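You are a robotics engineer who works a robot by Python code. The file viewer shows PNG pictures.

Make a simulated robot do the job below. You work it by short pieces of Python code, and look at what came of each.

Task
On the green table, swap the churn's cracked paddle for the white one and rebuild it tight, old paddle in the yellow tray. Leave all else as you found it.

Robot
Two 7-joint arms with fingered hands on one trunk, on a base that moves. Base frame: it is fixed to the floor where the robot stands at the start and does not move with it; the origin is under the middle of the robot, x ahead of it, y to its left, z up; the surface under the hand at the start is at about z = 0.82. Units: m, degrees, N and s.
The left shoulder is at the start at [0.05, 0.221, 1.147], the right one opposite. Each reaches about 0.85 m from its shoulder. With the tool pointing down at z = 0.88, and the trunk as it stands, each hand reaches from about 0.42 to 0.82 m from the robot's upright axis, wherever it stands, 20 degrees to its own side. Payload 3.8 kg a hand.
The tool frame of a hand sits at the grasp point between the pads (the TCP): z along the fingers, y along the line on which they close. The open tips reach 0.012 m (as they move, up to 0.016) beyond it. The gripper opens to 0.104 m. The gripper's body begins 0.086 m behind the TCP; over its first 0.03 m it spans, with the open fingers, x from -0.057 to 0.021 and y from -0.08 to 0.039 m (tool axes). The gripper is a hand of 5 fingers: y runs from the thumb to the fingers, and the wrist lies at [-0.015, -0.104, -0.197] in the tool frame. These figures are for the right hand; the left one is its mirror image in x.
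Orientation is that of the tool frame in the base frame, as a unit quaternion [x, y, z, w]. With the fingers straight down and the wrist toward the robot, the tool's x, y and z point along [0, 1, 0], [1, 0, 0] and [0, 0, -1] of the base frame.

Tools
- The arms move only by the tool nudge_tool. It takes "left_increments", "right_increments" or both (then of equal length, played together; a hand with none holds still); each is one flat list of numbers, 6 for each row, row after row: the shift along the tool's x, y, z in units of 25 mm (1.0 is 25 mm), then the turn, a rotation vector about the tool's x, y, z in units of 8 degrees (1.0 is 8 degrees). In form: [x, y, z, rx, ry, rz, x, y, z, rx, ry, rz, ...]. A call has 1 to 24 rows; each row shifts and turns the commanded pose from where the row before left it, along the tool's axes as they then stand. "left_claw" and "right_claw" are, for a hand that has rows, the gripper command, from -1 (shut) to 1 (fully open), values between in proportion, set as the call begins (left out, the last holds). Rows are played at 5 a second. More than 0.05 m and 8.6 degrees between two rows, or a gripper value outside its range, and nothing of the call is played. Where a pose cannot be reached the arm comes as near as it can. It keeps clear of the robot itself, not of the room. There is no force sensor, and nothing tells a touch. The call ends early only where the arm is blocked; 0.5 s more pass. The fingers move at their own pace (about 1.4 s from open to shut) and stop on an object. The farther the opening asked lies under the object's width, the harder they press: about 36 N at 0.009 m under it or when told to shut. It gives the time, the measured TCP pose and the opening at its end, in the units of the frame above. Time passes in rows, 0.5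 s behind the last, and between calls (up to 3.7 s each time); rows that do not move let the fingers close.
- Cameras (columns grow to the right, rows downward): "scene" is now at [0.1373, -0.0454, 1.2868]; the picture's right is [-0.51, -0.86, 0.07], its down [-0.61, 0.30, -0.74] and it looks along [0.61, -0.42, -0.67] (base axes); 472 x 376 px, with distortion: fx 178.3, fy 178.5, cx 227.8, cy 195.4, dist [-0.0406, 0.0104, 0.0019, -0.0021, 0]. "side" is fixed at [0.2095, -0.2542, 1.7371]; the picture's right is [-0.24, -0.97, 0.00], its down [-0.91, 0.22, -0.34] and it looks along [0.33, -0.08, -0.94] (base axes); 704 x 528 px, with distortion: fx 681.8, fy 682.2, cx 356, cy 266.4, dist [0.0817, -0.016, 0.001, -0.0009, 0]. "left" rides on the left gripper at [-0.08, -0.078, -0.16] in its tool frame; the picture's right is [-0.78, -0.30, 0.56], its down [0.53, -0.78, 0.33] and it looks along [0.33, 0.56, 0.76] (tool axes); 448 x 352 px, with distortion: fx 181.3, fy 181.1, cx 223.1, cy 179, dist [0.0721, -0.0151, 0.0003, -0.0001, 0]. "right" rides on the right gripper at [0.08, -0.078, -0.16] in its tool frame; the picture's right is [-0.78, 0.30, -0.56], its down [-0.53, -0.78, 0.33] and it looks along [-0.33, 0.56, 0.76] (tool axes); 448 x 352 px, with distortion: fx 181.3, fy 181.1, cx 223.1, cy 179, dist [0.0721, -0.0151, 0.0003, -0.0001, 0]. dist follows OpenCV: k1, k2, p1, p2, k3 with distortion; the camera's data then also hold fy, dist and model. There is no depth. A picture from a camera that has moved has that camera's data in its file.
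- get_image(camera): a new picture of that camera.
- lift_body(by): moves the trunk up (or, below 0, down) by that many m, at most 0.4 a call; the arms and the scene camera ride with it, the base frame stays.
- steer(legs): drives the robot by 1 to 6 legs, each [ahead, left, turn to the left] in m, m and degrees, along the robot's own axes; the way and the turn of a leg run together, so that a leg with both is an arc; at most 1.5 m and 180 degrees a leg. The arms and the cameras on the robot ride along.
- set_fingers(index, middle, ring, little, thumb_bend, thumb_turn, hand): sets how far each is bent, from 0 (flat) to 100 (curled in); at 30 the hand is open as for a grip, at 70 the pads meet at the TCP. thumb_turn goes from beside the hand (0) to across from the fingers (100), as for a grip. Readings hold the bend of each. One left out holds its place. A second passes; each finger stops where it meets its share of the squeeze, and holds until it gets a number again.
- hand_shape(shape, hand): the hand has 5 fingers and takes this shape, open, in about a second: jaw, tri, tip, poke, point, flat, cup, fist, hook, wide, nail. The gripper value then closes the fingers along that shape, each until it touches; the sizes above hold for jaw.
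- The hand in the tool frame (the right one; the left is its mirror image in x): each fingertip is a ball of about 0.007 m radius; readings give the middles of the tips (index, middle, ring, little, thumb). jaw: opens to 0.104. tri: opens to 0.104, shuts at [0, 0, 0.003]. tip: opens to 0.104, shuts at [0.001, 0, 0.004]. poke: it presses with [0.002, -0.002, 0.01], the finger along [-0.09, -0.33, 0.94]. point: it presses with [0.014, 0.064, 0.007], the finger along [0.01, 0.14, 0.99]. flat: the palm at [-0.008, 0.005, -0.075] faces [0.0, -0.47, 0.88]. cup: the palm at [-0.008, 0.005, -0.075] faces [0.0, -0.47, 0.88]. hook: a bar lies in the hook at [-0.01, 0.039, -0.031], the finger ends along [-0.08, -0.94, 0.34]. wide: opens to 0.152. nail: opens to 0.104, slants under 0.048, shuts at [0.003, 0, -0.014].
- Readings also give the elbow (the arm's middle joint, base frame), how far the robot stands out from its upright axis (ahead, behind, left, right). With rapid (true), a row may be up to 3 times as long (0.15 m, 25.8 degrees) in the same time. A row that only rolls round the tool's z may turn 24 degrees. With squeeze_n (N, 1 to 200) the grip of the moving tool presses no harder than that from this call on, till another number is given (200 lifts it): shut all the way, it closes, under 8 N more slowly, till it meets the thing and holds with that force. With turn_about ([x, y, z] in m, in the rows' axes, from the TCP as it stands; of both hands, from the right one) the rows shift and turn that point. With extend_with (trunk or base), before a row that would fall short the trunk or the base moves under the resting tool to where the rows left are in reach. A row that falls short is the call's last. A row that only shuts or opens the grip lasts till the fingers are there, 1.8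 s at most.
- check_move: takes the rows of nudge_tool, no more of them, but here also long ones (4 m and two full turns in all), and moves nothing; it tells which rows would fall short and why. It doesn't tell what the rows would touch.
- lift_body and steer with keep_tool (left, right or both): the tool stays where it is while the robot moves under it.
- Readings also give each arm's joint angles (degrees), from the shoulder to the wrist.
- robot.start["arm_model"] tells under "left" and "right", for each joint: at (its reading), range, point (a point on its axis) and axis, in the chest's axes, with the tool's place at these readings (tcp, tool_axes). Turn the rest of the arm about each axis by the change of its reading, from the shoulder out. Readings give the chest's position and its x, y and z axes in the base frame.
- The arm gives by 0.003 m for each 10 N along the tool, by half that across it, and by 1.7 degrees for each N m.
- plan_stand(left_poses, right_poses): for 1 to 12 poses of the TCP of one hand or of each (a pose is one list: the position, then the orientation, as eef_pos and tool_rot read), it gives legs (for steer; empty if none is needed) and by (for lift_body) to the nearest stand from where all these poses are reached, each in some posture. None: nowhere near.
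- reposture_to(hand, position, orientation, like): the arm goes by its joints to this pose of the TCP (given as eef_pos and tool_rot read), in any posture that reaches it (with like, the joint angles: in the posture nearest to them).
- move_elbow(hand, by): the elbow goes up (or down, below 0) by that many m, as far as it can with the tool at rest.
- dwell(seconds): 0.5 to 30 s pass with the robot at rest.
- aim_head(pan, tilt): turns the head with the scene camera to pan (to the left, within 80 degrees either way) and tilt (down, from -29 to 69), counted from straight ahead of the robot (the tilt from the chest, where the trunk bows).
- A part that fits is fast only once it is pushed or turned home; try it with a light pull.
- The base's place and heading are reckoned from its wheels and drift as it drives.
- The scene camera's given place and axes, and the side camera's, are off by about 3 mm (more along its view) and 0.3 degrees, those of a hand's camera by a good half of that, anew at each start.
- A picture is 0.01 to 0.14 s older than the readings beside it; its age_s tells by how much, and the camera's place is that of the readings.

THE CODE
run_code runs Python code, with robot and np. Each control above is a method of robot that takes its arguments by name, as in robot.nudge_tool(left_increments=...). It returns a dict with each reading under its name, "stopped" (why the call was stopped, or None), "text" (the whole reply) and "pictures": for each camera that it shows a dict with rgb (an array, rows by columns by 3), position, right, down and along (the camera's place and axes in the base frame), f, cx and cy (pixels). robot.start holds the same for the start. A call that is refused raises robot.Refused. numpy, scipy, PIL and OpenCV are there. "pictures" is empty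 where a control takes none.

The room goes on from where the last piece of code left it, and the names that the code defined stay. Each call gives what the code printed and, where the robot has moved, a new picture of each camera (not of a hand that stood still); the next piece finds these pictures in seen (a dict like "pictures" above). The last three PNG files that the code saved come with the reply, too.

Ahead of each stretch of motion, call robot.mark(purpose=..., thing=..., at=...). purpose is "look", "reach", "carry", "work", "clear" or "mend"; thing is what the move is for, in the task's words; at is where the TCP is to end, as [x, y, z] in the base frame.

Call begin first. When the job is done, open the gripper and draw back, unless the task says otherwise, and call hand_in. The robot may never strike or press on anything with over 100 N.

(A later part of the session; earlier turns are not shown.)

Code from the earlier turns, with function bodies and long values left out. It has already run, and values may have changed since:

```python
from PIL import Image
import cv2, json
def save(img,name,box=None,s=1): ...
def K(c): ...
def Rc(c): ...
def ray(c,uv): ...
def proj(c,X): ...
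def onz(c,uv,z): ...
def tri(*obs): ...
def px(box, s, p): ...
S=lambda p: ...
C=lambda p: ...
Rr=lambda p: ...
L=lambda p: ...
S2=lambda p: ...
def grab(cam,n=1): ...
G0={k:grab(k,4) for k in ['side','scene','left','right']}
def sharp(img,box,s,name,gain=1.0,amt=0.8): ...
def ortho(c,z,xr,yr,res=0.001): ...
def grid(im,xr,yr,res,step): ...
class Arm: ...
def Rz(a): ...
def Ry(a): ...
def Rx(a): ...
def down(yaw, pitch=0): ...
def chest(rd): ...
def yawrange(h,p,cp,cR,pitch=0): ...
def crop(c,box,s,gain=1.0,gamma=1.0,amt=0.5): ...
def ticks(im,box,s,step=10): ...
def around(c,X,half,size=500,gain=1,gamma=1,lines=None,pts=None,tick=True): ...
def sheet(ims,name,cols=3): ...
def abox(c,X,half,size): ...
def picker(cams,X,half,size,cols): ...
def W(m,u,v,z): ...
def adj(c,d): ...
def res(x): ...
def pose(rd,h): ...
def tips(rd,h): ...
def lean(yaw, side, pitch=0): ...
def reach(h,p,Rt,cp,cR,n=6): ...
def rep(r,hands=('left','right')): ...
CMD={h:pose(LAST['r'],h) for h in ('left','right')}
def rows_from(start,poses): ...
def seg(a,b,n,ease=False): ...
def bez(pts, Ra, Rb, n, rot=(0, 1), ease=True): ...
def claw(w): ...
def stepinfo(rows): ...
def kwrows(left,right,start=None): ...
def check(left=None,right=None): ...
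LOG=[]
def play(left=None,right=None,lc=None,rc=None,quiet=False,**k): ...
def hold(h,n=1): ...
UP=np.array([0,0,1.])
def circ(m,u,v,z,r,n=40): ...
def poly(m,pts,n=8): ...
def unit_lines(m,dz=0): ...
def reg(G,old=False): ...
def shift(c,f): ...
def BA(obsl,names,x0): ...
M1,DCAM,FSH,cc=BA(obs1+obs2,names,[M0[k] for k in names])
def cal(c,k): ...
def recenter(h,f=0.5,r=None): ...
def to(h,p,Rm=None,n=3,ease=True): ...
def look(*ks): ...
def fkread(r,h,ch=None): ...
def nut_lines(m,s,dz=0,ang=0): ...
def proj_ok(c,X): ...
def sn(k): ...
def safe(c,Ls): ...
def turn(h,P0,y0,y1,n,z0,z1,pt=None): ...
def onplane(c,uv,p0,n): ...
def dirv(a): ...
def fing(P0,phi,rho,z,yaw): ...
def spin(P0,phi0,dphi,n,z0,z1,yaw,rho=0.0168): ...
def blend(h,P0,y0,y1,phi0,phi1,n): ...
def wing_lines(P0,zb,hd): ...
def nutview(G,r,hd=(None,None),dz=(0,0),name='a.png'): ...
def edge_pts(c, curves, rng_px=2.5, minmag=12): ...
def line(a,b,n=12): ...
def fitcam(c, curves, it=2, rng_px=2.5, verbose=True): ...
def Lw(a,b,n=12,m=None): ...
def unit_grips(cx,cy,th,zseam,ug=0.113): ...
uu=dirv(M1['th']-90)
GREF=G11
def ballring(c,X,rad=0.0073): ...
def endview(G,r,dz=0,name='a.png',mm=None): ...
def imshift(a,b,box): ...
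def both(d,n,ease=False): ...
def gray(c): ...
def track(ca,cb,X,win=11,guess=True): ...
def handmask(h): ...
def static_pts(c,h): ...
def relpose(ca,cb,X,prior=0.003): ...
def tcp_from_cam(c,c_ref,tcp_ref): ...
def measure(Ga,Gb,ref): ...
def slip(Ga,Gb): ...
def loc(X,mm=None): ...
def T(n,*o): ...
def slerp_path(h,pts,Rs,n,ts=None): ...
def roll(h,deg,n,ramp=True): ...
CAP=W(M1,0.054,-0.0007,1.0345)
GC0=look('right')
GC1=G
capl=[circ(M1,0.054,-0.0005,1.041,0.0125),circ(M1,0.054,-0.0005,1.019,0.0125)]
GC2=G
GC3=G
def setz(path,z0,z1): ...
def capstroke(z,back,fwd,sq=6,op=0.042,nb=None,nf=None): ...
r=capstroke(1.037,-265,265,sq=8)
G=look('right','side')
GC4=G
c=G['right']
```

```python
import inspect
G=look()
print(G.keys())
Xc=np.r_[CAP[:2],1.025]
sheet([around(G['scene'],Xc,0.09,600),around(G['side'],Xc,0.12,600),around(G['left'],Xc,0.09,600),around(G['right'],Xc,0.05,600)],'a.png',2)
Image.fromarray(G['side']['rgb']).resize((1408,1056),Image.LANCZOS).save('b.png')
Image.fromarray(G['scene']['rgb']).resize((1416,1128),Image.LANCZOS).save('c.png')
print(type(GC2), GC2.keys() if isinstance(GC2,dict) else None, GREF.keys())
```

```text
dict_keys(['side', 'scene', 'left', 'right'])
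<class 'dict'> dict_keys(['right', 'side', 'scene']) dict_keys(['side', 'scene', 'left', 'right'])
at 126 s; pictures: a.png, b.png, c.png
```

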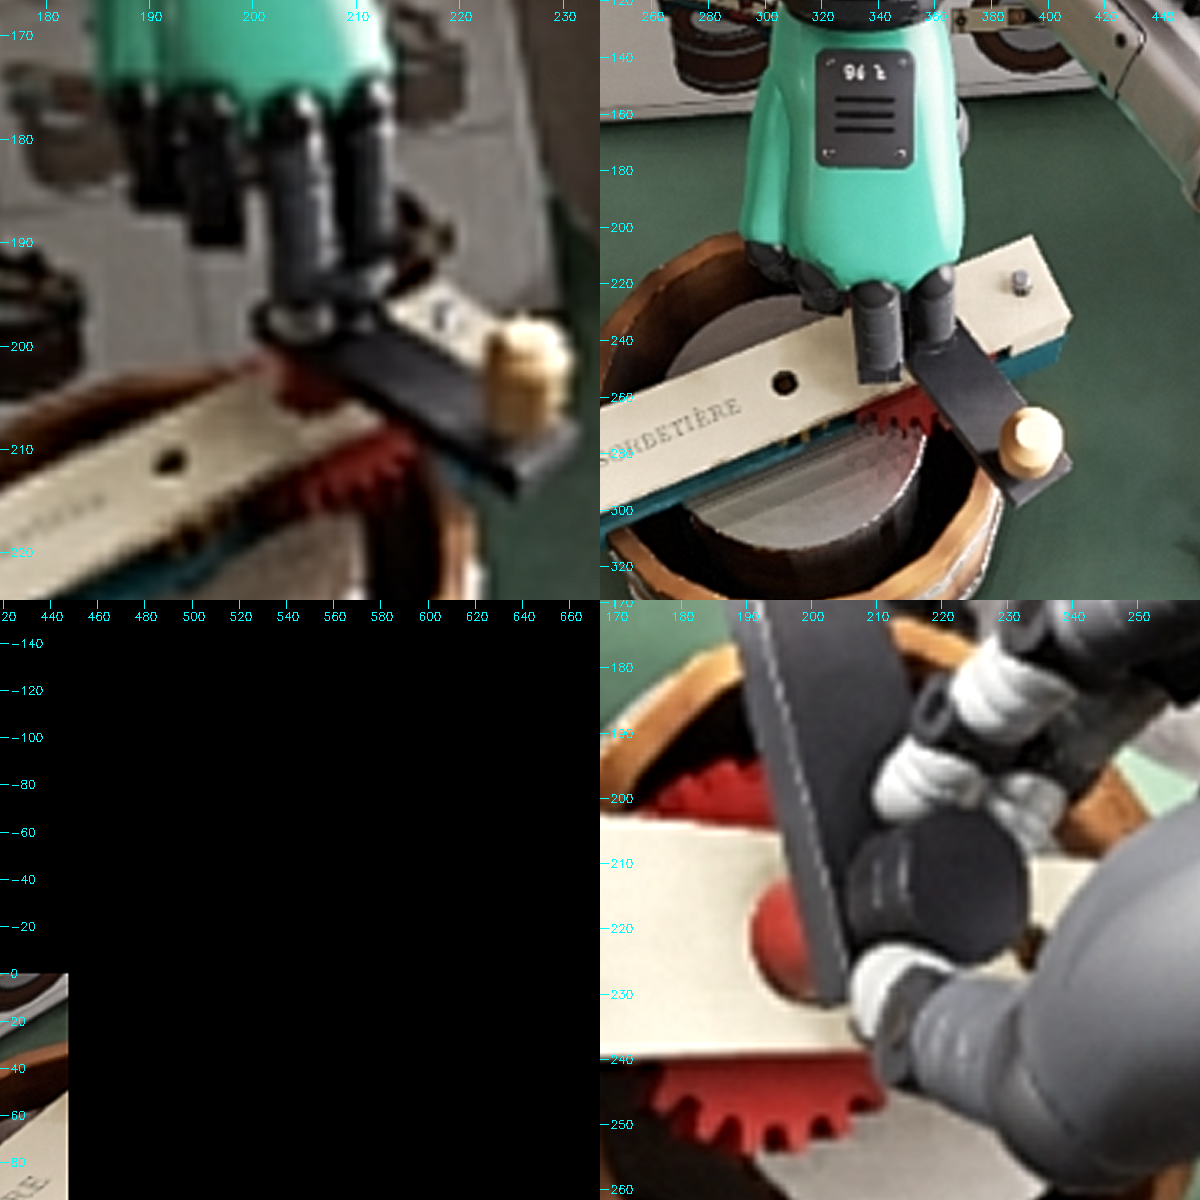

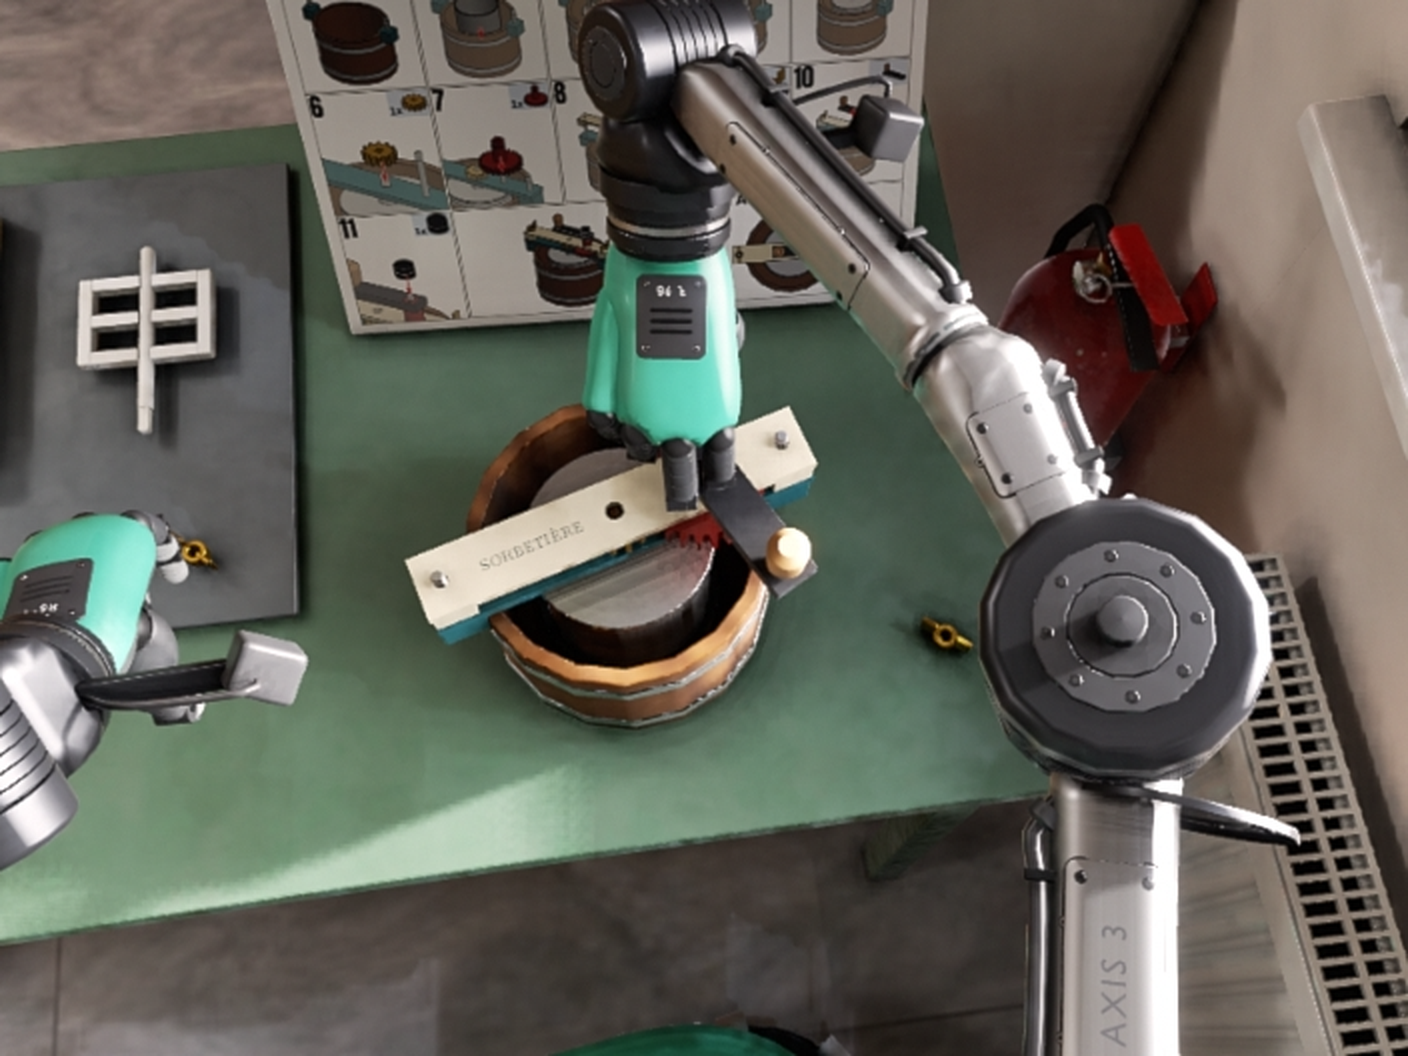

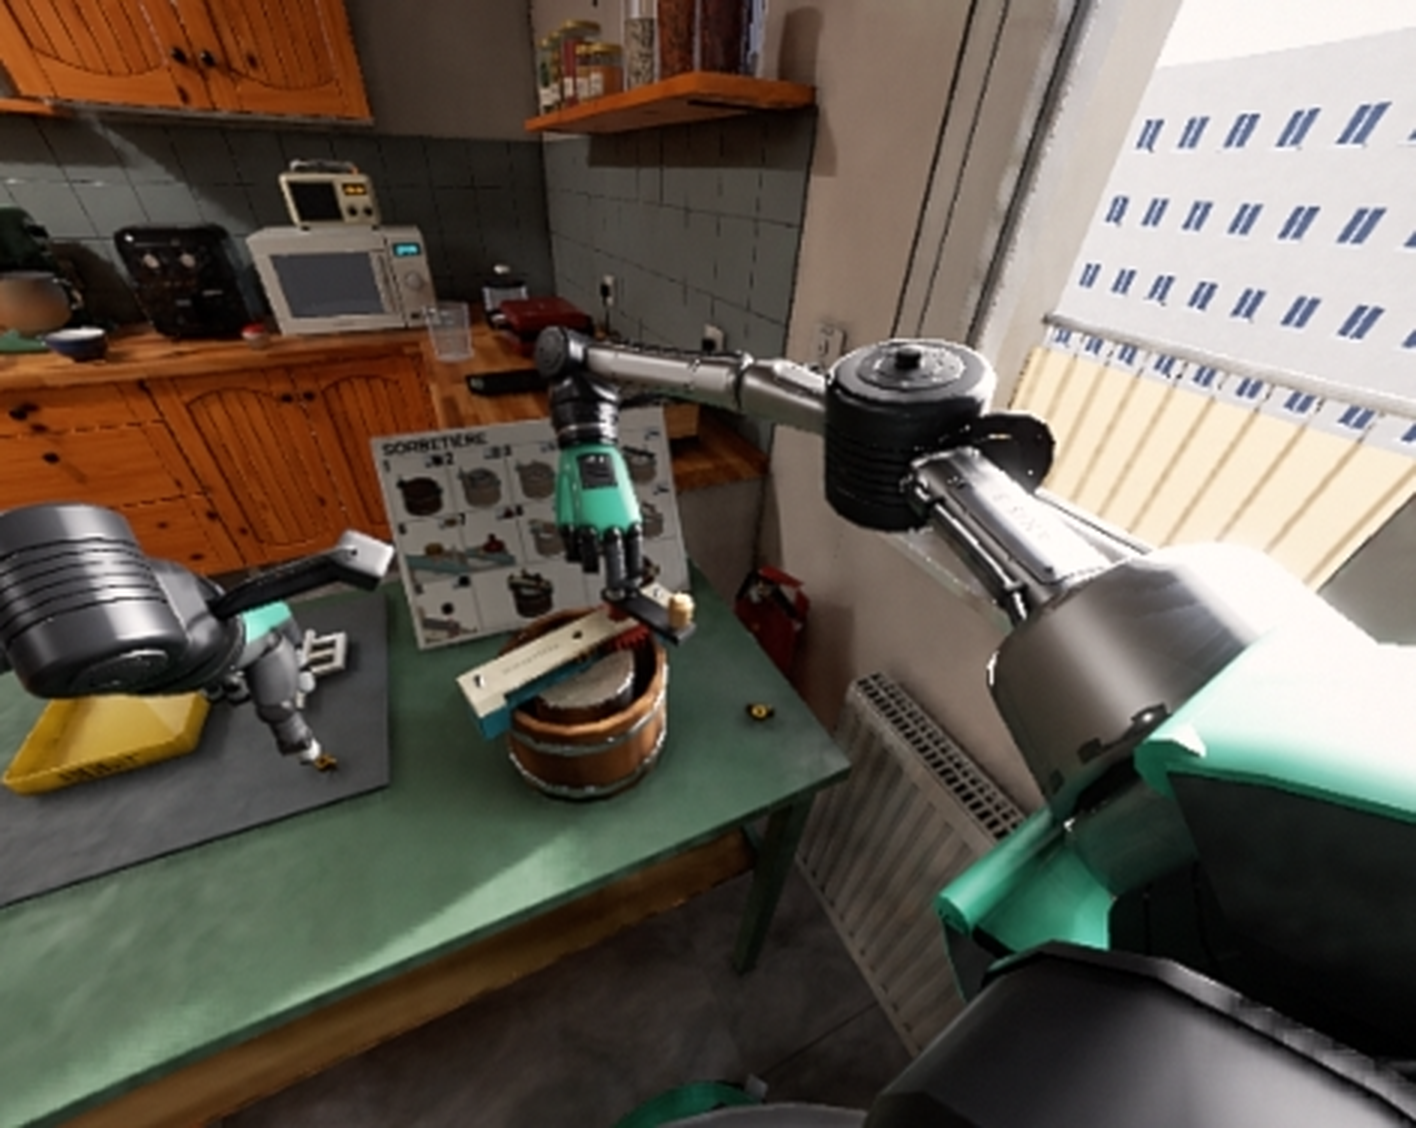

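```python
print(G0.keys())
im=G0['side']['rgb']
a=Image.fromarray(im).crop((150,0,470,175)).resize((1600,875),Image.BICUBIC); a.save('a.png')
ims=[]
for g in (GC2,GC4,G):
    ims.append(crop(g['right'],(185,185,245,245),9,1,0.6))
sheet(ims,'b.png',3)
for l in LOG[-14:]: print(l[0],l[1],l[2][0].round(4),l[3].round(1),l[4].round(1))
```

```text
dict_keys(['side', 'scene', 'left', 'right'])
95.9 right [ 0.5105 -0.3186  1.0335] [ 0.5 -1.1  0.7] [ 0.2 -0.3  0.2]
97.0 right [ 0.5105 -0.3186  1.0335] [1.3 0.2 1. ] [ 0.2 -0.4  0.3]
99.2 right [ 0.5105 -0.3186  1.0335] [2.5 3.6 0.2] [ 0.2 -0.3  0.2]
102.5 right [ 0.5105 -0.3186  1.0615] [-0.8 -1.1  0.5] [-0.1 -0.2  0. ]
106.3 right [ 0.5098 -0.3187  1.0345] [-0.4 -1.1  0.5] [-0.1 -0.2  0.1]
108.0 right [ 0.5098 -0.3187  1.0345] [ 0.4 -0.3  1.7] [-0.2 -0.4  0.1]
110.3 right [ 0.5098 -0.3187  1.0345] [0.1 4.2 1. ] [-0.  -0.2  0. ]
111.2 right [ 0.5098 -0.3187  1.0345] [ 0.4 -0.5  0.9] [ 0.2 -0.   0.2]
113.4 right [ 0.5098 -0.3187  1.0345] [-0.1 -1.1  1.3] [-0.  -0.2  0.1]
115.6 right [ 0.5098 -0.3187  1.0365] [-1.7 -1.8  0.3] [ 0.2 -0.   0.2]
116.4 right [ 0.5098 -0.3187  1.0405] [-0.6 -1.5 -3. ] [0.1 0.1 0. ]
120.1 right [ 0.5098 -0.3187  1.037 ] [-1.3 -0.8  1.2] [ 0.1 -0.1  0. ]
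121.6 right [ 0.5098 -0.3187  1.037 ] [-0.5 -3.3 -0.6] [ 0.2 -0.   0.1]
126.1 right [ 0.5098 -0.3187  1.037 ] [-0.8 -2.7 -0.4] [0.5 0.3 0.4]
at 126 s; pictures: a.png, b.png
```

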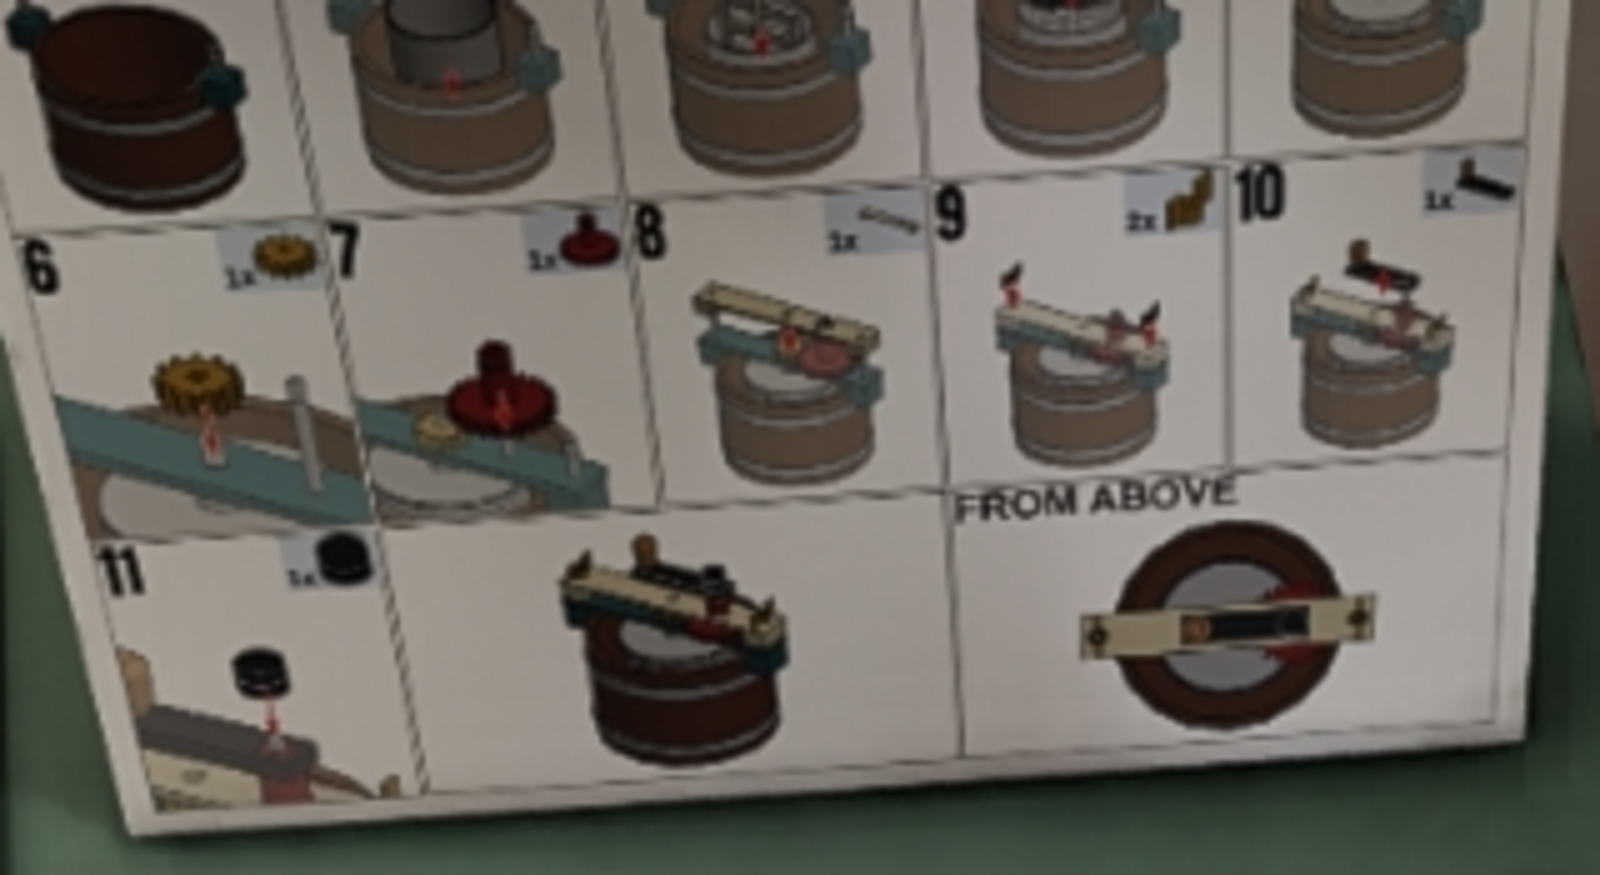

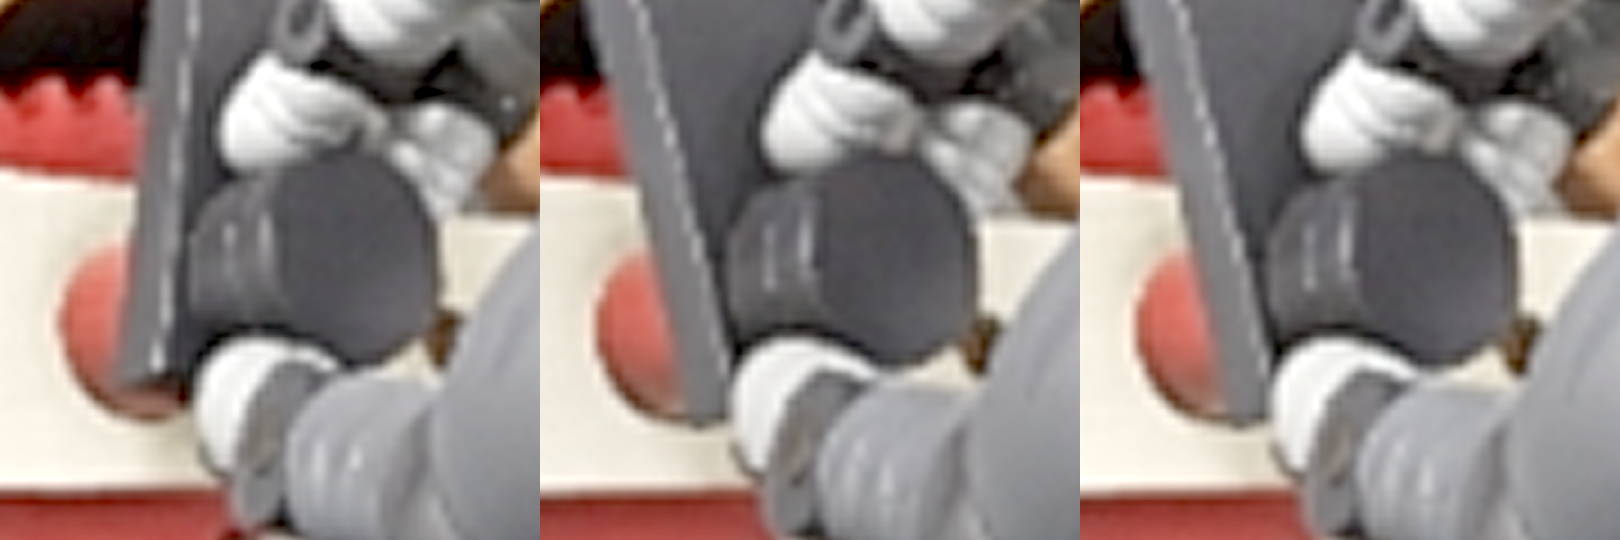

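```python
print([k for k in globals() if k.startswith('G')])
from scipy.ndimage import map_coordinates
def edgex(rgb,y0,y1,x0,x1,ch=1):
    out=[]
    for y in range(y0,y1):
        v=rgb[y,x0:x1,ch].astype(float); g=np.abs(np.diff(v)); k=g.argmax(); lo=max(k-1,0); hi=min(k+2,len(g))
        out.append(x0+0.5+(g[lo:hi]*np.arange(lo,hi)).sum()/g[lo:hi].sum())
    return np.round(out,2)
for nm,g in (('GC2',GC2),('GC4',GC4),('G',G)):
    rgb=g['right']['rgb']
    print(nm,'hub',edgex(rgb,217,225,187,196),'cap',edgex(rgb,210,219,229,238), g['right']['position'].round(4))
c=G['right']
print(proj(c,np.array([[*CAP[:2],1.0415],[*CAP[:2],1.0425]])))
```

```text
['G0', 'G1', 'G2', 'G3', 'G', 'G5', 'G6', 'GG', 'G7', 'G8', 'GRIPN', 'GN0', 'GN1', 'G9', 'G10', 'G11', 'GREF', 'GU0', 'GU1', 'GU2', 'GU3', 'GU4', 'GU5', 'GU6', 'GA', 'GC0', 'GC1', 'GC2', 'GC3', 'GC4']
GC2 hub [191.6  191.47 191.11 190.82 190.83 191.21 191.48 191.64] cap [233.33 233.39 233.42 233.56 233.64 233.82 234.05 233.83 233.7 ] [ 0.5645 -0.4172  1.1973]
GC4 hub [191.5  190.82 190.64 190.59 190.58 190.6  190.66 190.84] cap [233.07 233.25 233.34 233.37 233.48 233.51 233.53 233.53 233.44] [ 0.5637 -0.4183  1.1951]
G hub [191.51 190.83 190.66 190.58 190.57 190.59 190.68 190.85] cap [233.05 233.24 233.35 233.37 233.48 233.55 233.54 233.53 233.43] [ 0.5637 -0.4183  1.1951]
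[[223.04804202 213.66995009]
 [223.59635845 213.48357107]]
at 126 s; pictures: none, as the robot has not moved
```

```python
robot.mark(purpose='work',thing='cap',at=[0.5098,-0.3187,1.041])
r=play(None,hold('right',1)+to('right',[0.5098,-0.3187,1.0405],None,2),rc=-1,squeeze_n=14)
print(r['right_fingertips'])
G=look()
Xc=np.r_[CAP[:2],1.025]
sheet([crop(GC4['right'],(165,170,265,270),6,1,0.7),crop(G['right'],(165,170,265,270),6,1,0.7)],'a.png',2)
rgb=G['right']['rgb']; print('hub',edgex(rgb,217,225,185,196),'cap',edgex(rgb,210,219,229,238))
print(imshift(GC4['side']['rgb'],G['side']['rgb'],(375,200,412,240)))
```

```text
t 127.0 stopped None
  right cmd [ 0.5098 -0.3187  1.0405] err mm [-0.3 -2.3 -3.6] deg [0.1 0.2 0.6] open 0.015 q [100, 27, -105, 50, 126, -115, -140] tips [0.0104, 0.013, 0.0046] [0.0, -0.0178, 0.0024]
[[0.0104, 0.013, 0.0046], [-0.0088, 0.0141, 0.0045], [-0.0248, -0.0039, -0.0646], [-0.0368, -0.0061, -0.071], [0.0, -0.0178, 0.0024]]
hub [191.16 190.76 190.66 190.6  190.5  190.58 190.67 190.83] cap [233.11 233.25 233.3  233.36 233.36 233.41 233.52 233.4  233.22]
(array([ 0., -0.], dtype=float32), 1.0)
at 127 s; pictures: scene, side, a.png
```

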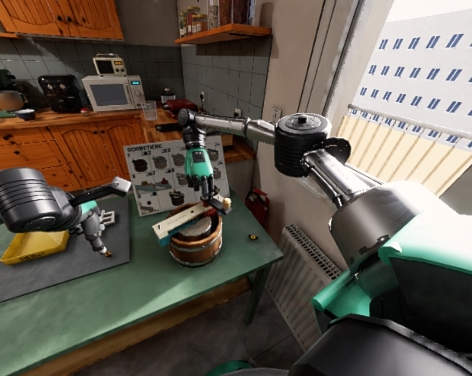

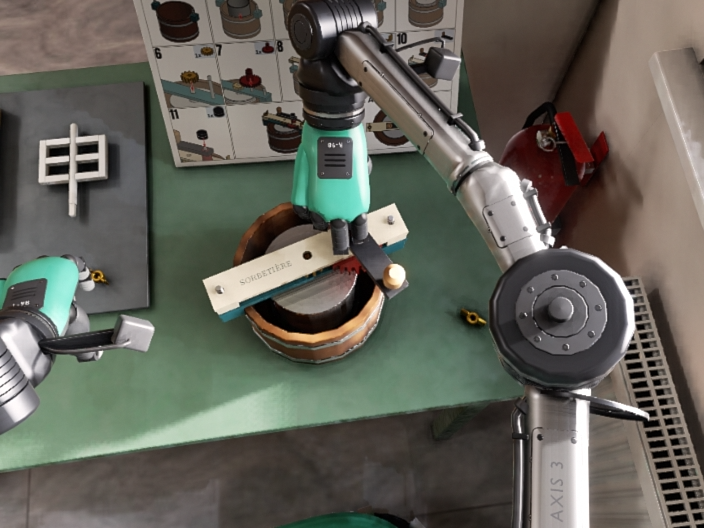

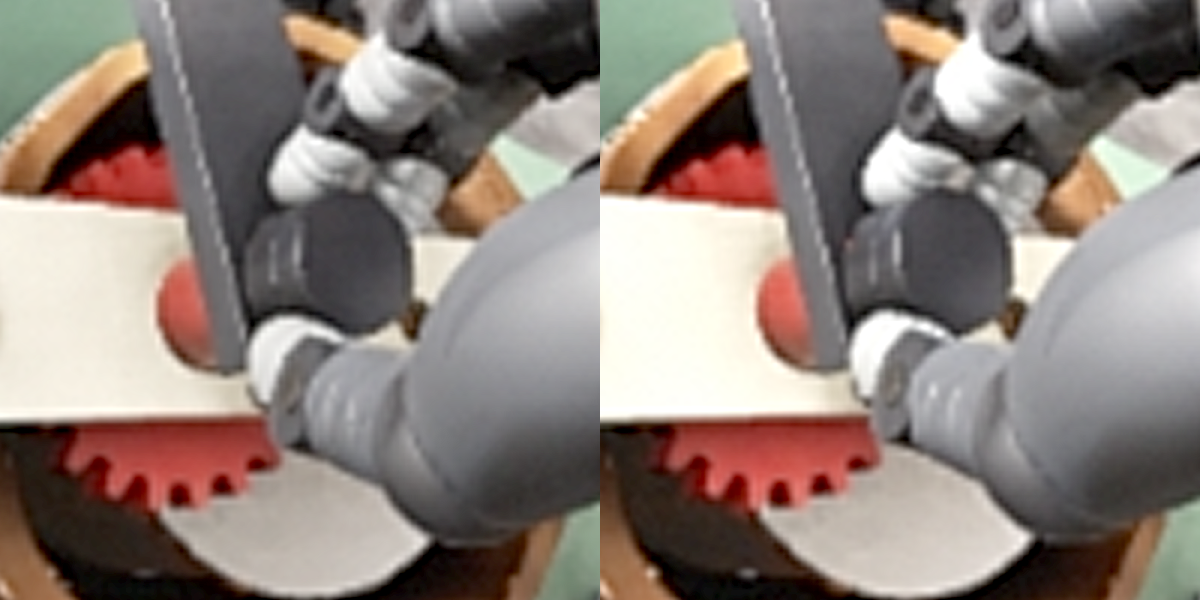

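```python
GC5=G
ims=[crop(g['right'],(198,195,242,235),12,1,0.55) for g in (GC0,GC1,GC2,GC3,GC4,GC5) if 'right' in g]
sheet(ims,'a.png',3)
for nm in ('GC0','GC1','GC2','GC3','GC4','GC5'):
    g=globals()[nm]; print(nm,list(g.keys()), g['right']['position'].round(4) if 'right' in g else None)
```

```text
GC0 ['right'] [ 0.557  -0.2163  1.1965]
GC1 ['right', 'side', 'scene'] [ 0.4168 -0.3821  1.1957]
GC2 ['right', 'side', 'scene'] [ 0.5645 -0.4172  1.1973]
GC3 ['right', 'side', 'scene'] [ 0.5636 -0.4188  1.1963]
GC4 ['right', 'side'] [ 0.5637 -0.4183  1.1951]
GC5 ['side', 'scene', 'left', 'right'] [ 0.5643 -0.417   1.197 ]
at 127 s; pictures: a.png
```

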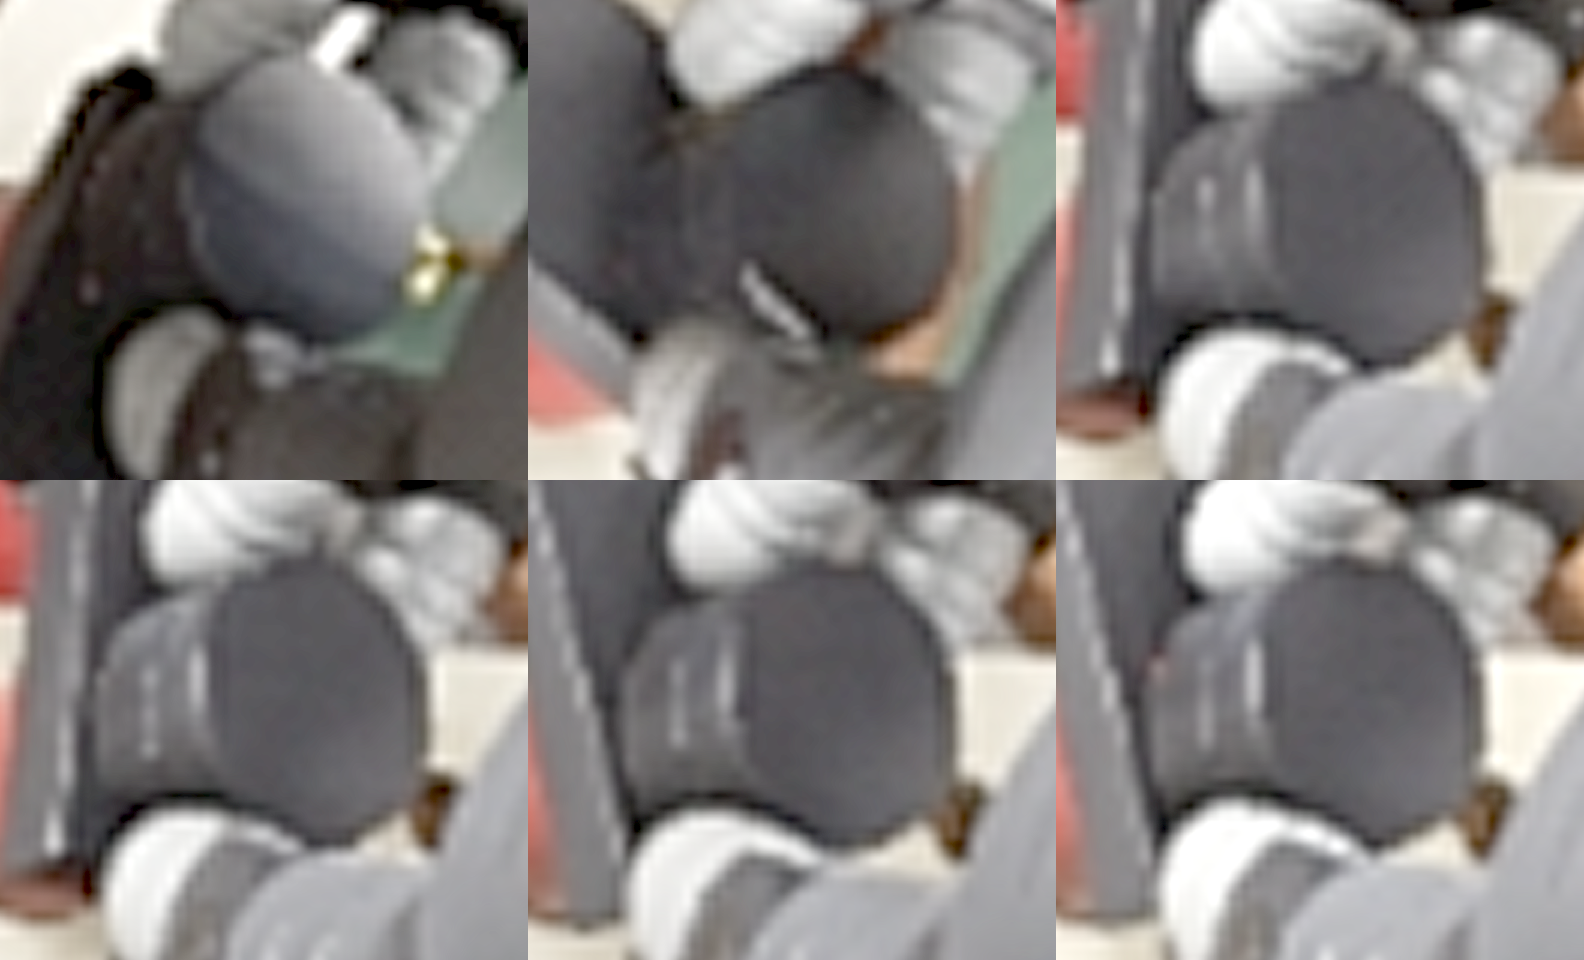

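```python
Pp=W(M1,-0.017,0,1.003); print(Pp)
Rp=lean(10,-20); print(Rp.round(2))
Lp=bez([CMD['left'][0],[0.485,-0.17,1.055],Pp+[0,0.005,0.035],Pp+[0,0,0.001]],CMD['left'][1],Rp,9,rot=(0,0.8))+[(Pp+[0,0,-0.003],Rp)]
r=check(Lp,None)
```

```text
[ 0.49797925 -0.24867577  1.003     ]
[[-0.16  0.98  0.06]
 [ 0.93  0.17 -0.34]
 [-0.34  0.   -0.94]]
{'left_increments': (10, np.float64(40.1), np.float64(3.1))}
every row is in reach
left fingertips at the last pose, as now bent (base frame): [[0.534, -0.243, 0.997], [0.489, -0.225, 1.043], [0.483, -0.208, 1.044], [0.48, -0.195, 1.046], [0.46, -0.256, 0.998]]
at 127 s; pictures: scene, side
```

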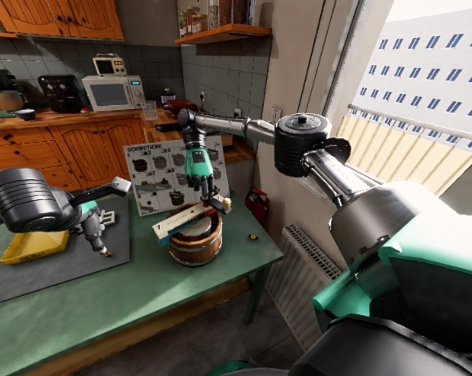

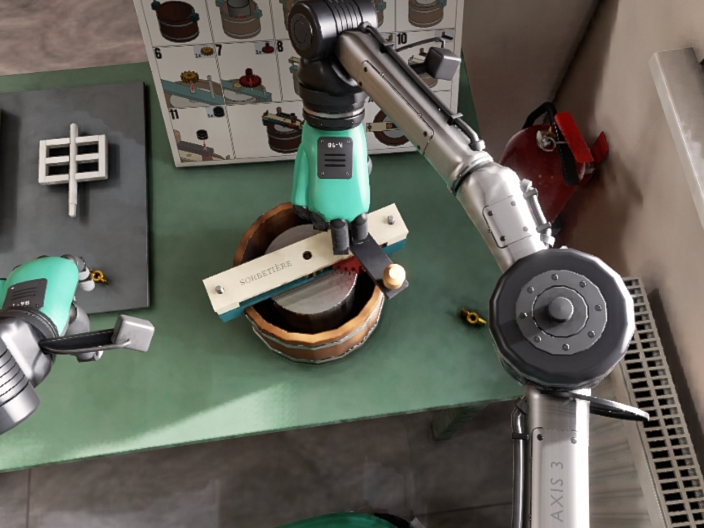

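```python
robot.mark(purpose='reach',thing='cover (hold it down)',at=(Pp+[0,0,-0.003]).tolist())
r=play(Lp,None,lc=-1)
print(r['left_fingertips'], 'right err',((pose(r,'right')[0]-CMD['right'][0])*1000).round(1))
G=look()
sheet([around(G['scene'],Xc,0.12,600),around(G['side'],Xc,0.14,600),around(G['left'],np.r_[Pp[:2],1.0]+0.02*uu,0.08,600),around(G['right'],Xc,0.08,600)],'a.png',2)
```

```text
t 129.4 stopped None
  left cmd [ 0.498  -0.2487  1.    ] err mm [-1.2  1.2  2.8] deg [-0.2 -0.  -0.2] open 0.0017 q [84, 8, -89, 92, 42, -77, 105] tips [-0.0019, 0.0045, 0.0046] [-0.0013, -0.013, 0.0026]
[[-0.0019, 0.0045, 0.0046], [0.0079, -0.0046, -0.0472], [0.026, -0.0073, -0.0541], [0.0363, -0.0073, -0.0627], [-0.0013, -0.013, 0.0026]] right err [-0.5 -2.4 -3.7]
at 129 s; pictures: scene, left, side, a.png
```

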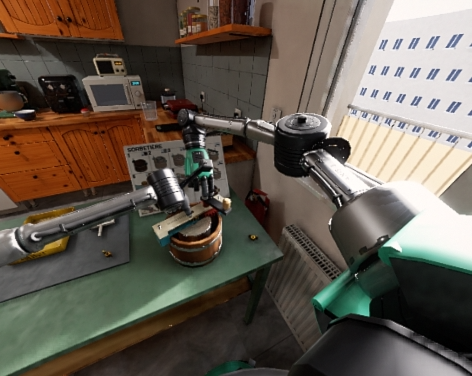

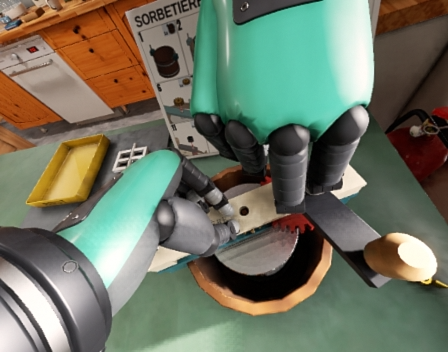

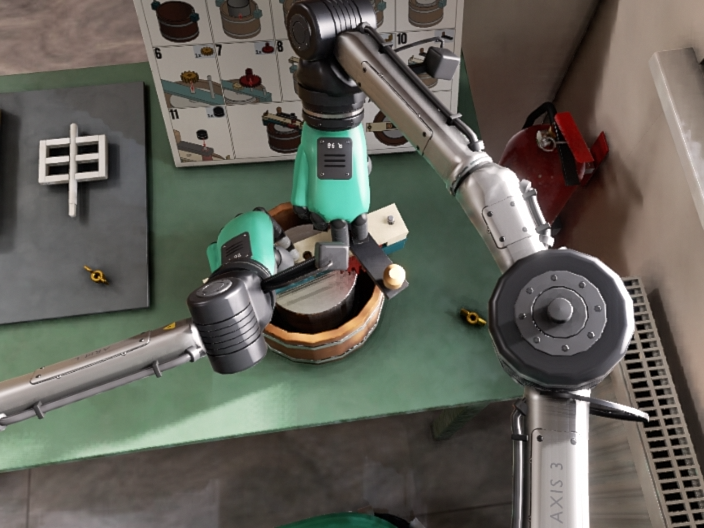

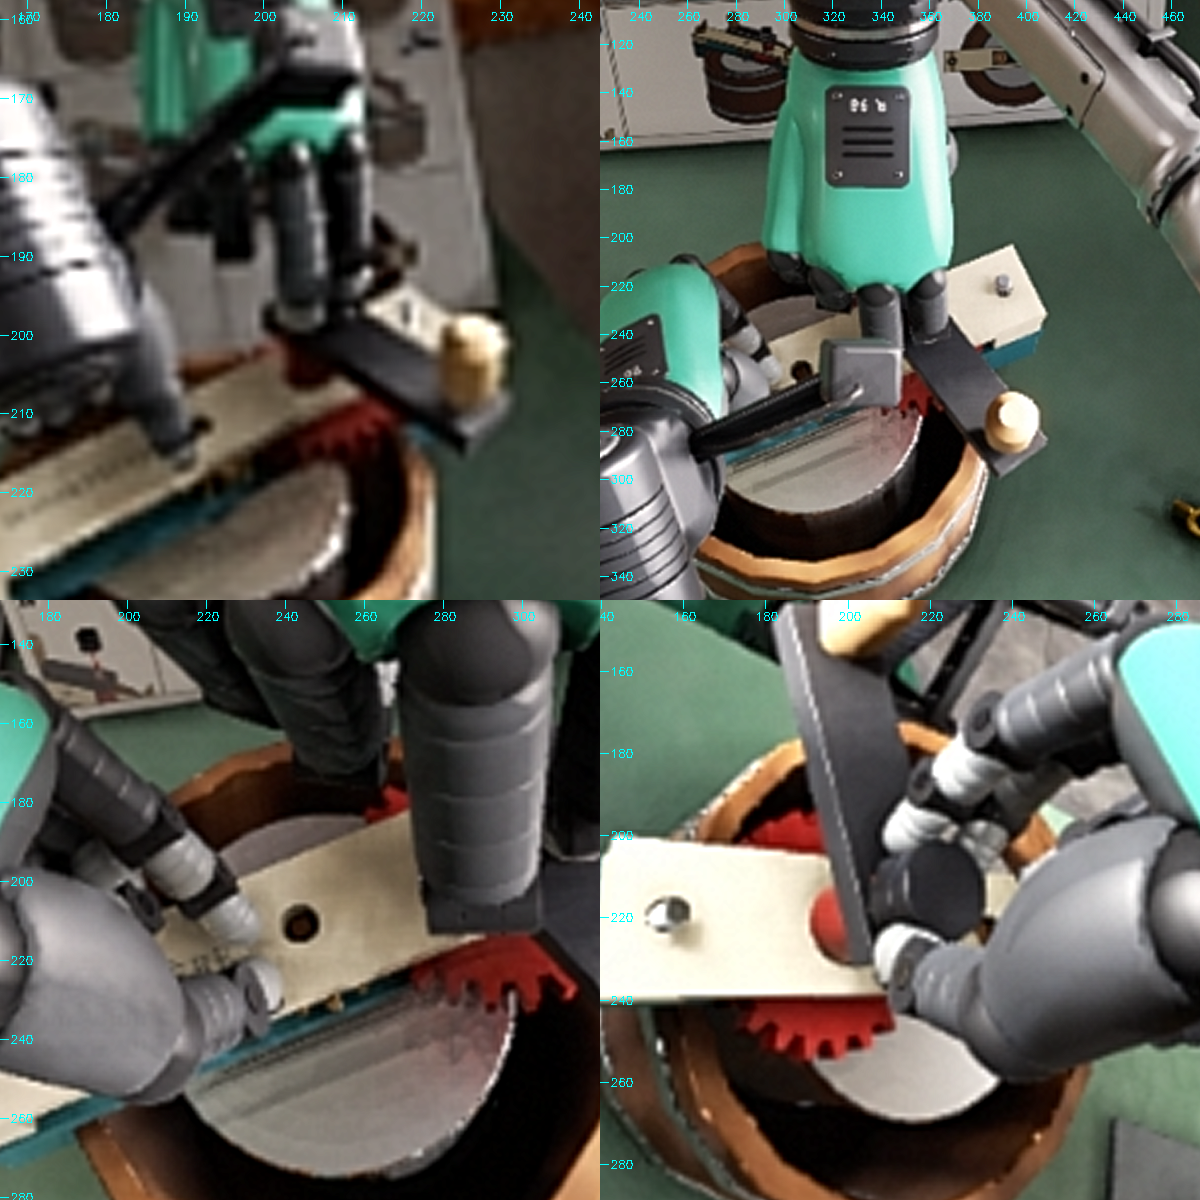

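```python
robot.mark(purpose='work',thing='cap',at=[0.5098,-0.3195,1.0455])
GC6=G
r=play(to('left',Pp+[0,0,-0.0065],None,2)+[(Pp+[0,0,-0.0065],Rp)],to('right',[0.5098,-0.3190,1.0455],None,3,False))
print(r['right_fingertips'])
G=look()
sheet([crop(GC6['right'],(145,170,265,290),5,1,0.7),crop(G['right'],(145,170,265,290),5,1,0.7),around(GC6['scene'],Xc,0.09,600),around(G['scene'],Xc,0.09,600)],'a.png',2)
print(imshift(GC4['side']['rgb'],G['side']['rgb'],(375,200,412,240)))
```

```text
t 130.6 stopped None
  left cmd [ 0.498  -0.2487  0.9965] err mm [-1.7  0.1  5.3] deg [-0.2  0.1 -0.3] open 0.0003 q [84, 8, -89, 93, 42, -77, 105] tips [-0.002, 0.0026, 0.004] [-0.0003, -0.0083, 0.0042]
  right cmd [ 0.5098 -0.319   1.0455] err mm [-1.2 -1.5 -7.9] deg [0.  0.2 0.6] open 0.0146 q [100, 28, -105, 51, 125, -115, -140] tips [0.0089, 0.0113, 0.0045] [0.0002, -0.0192, 0.0032]
[[0.0089, 0.0113, 0.0045], [-0.0088, 0.0141, 0.0045], [-0.0248, -0.0039, -0.0646], [-0.0368, -0.0061, -0.071], [0.0002, -0.0192, 0.0032]]
(array([0.03, 0.03], dtype=float32), 1.0)
at 131 s; pictures: scene, side, a.png
```

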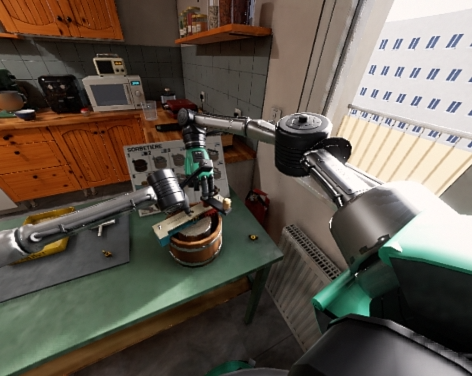

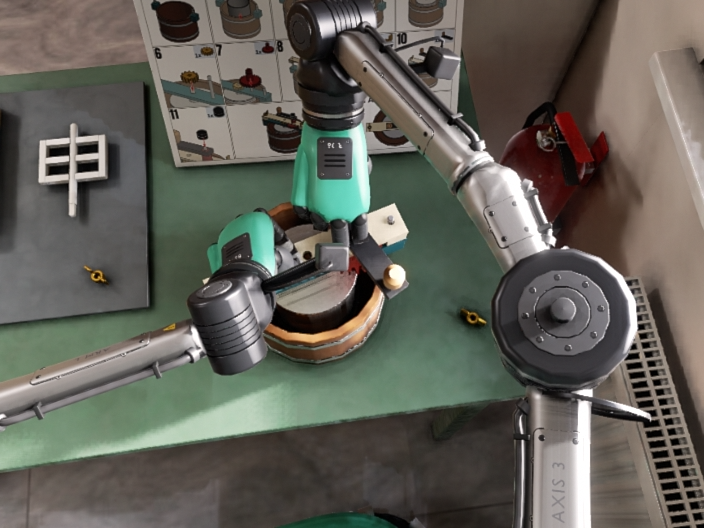

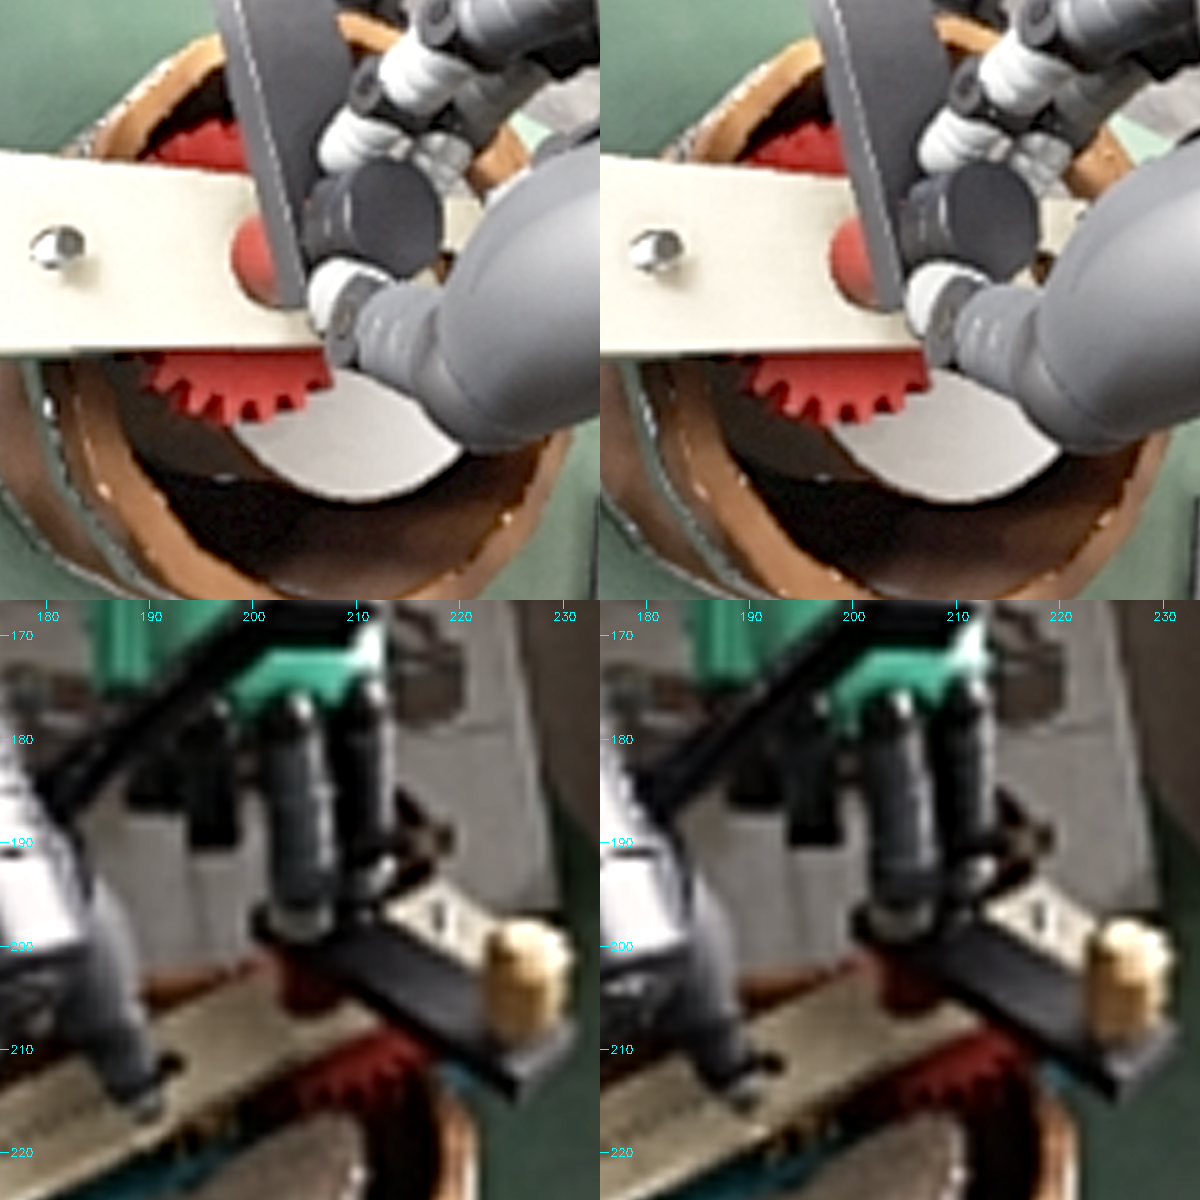

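```python
def avg(k,n=8):
    cs=[look(k)[k] for _ in range(n)]; c=dict(cs[-1]); c['rgb']=np.clip(np.mean([x['rgb'].astype(float) for x in cs],0)+.5,0,255).astype(np.uint8); return c
GC7={'right':avg('right',10)}
def rect(c,X,z,half,size=480,hd=0,gamma=.55):
    t=np.linspace(-half,half,size); a_,b_=np.meshgrid(t,t)
    e1=dirv(hd-90); e2=-dirv(hd)
    Q=np.r_[X[:2],z]+a_.reshape(-1,1)*e1+b_.reshape(-1,1)*e2
    uv=proj(c,Q).reshape(size,size,2).astype(np.float32)
    im=cv2.remap(c['rgb'],uv[...,0],uv[...,1],cv2.INTER_LANCZOS4)
    return (255*(im/255.)**gamma).astype(np.uint8)
ims=[rect(g['right'],CAP,1.0415,0.02) for g in (GC0,GC1,GC2,GC3,GC4,GC7)]
sheet(ims,'a.png',3)
print(r['time_s'])
```

```text
130.6
at 133 s; pictures: a.png
```

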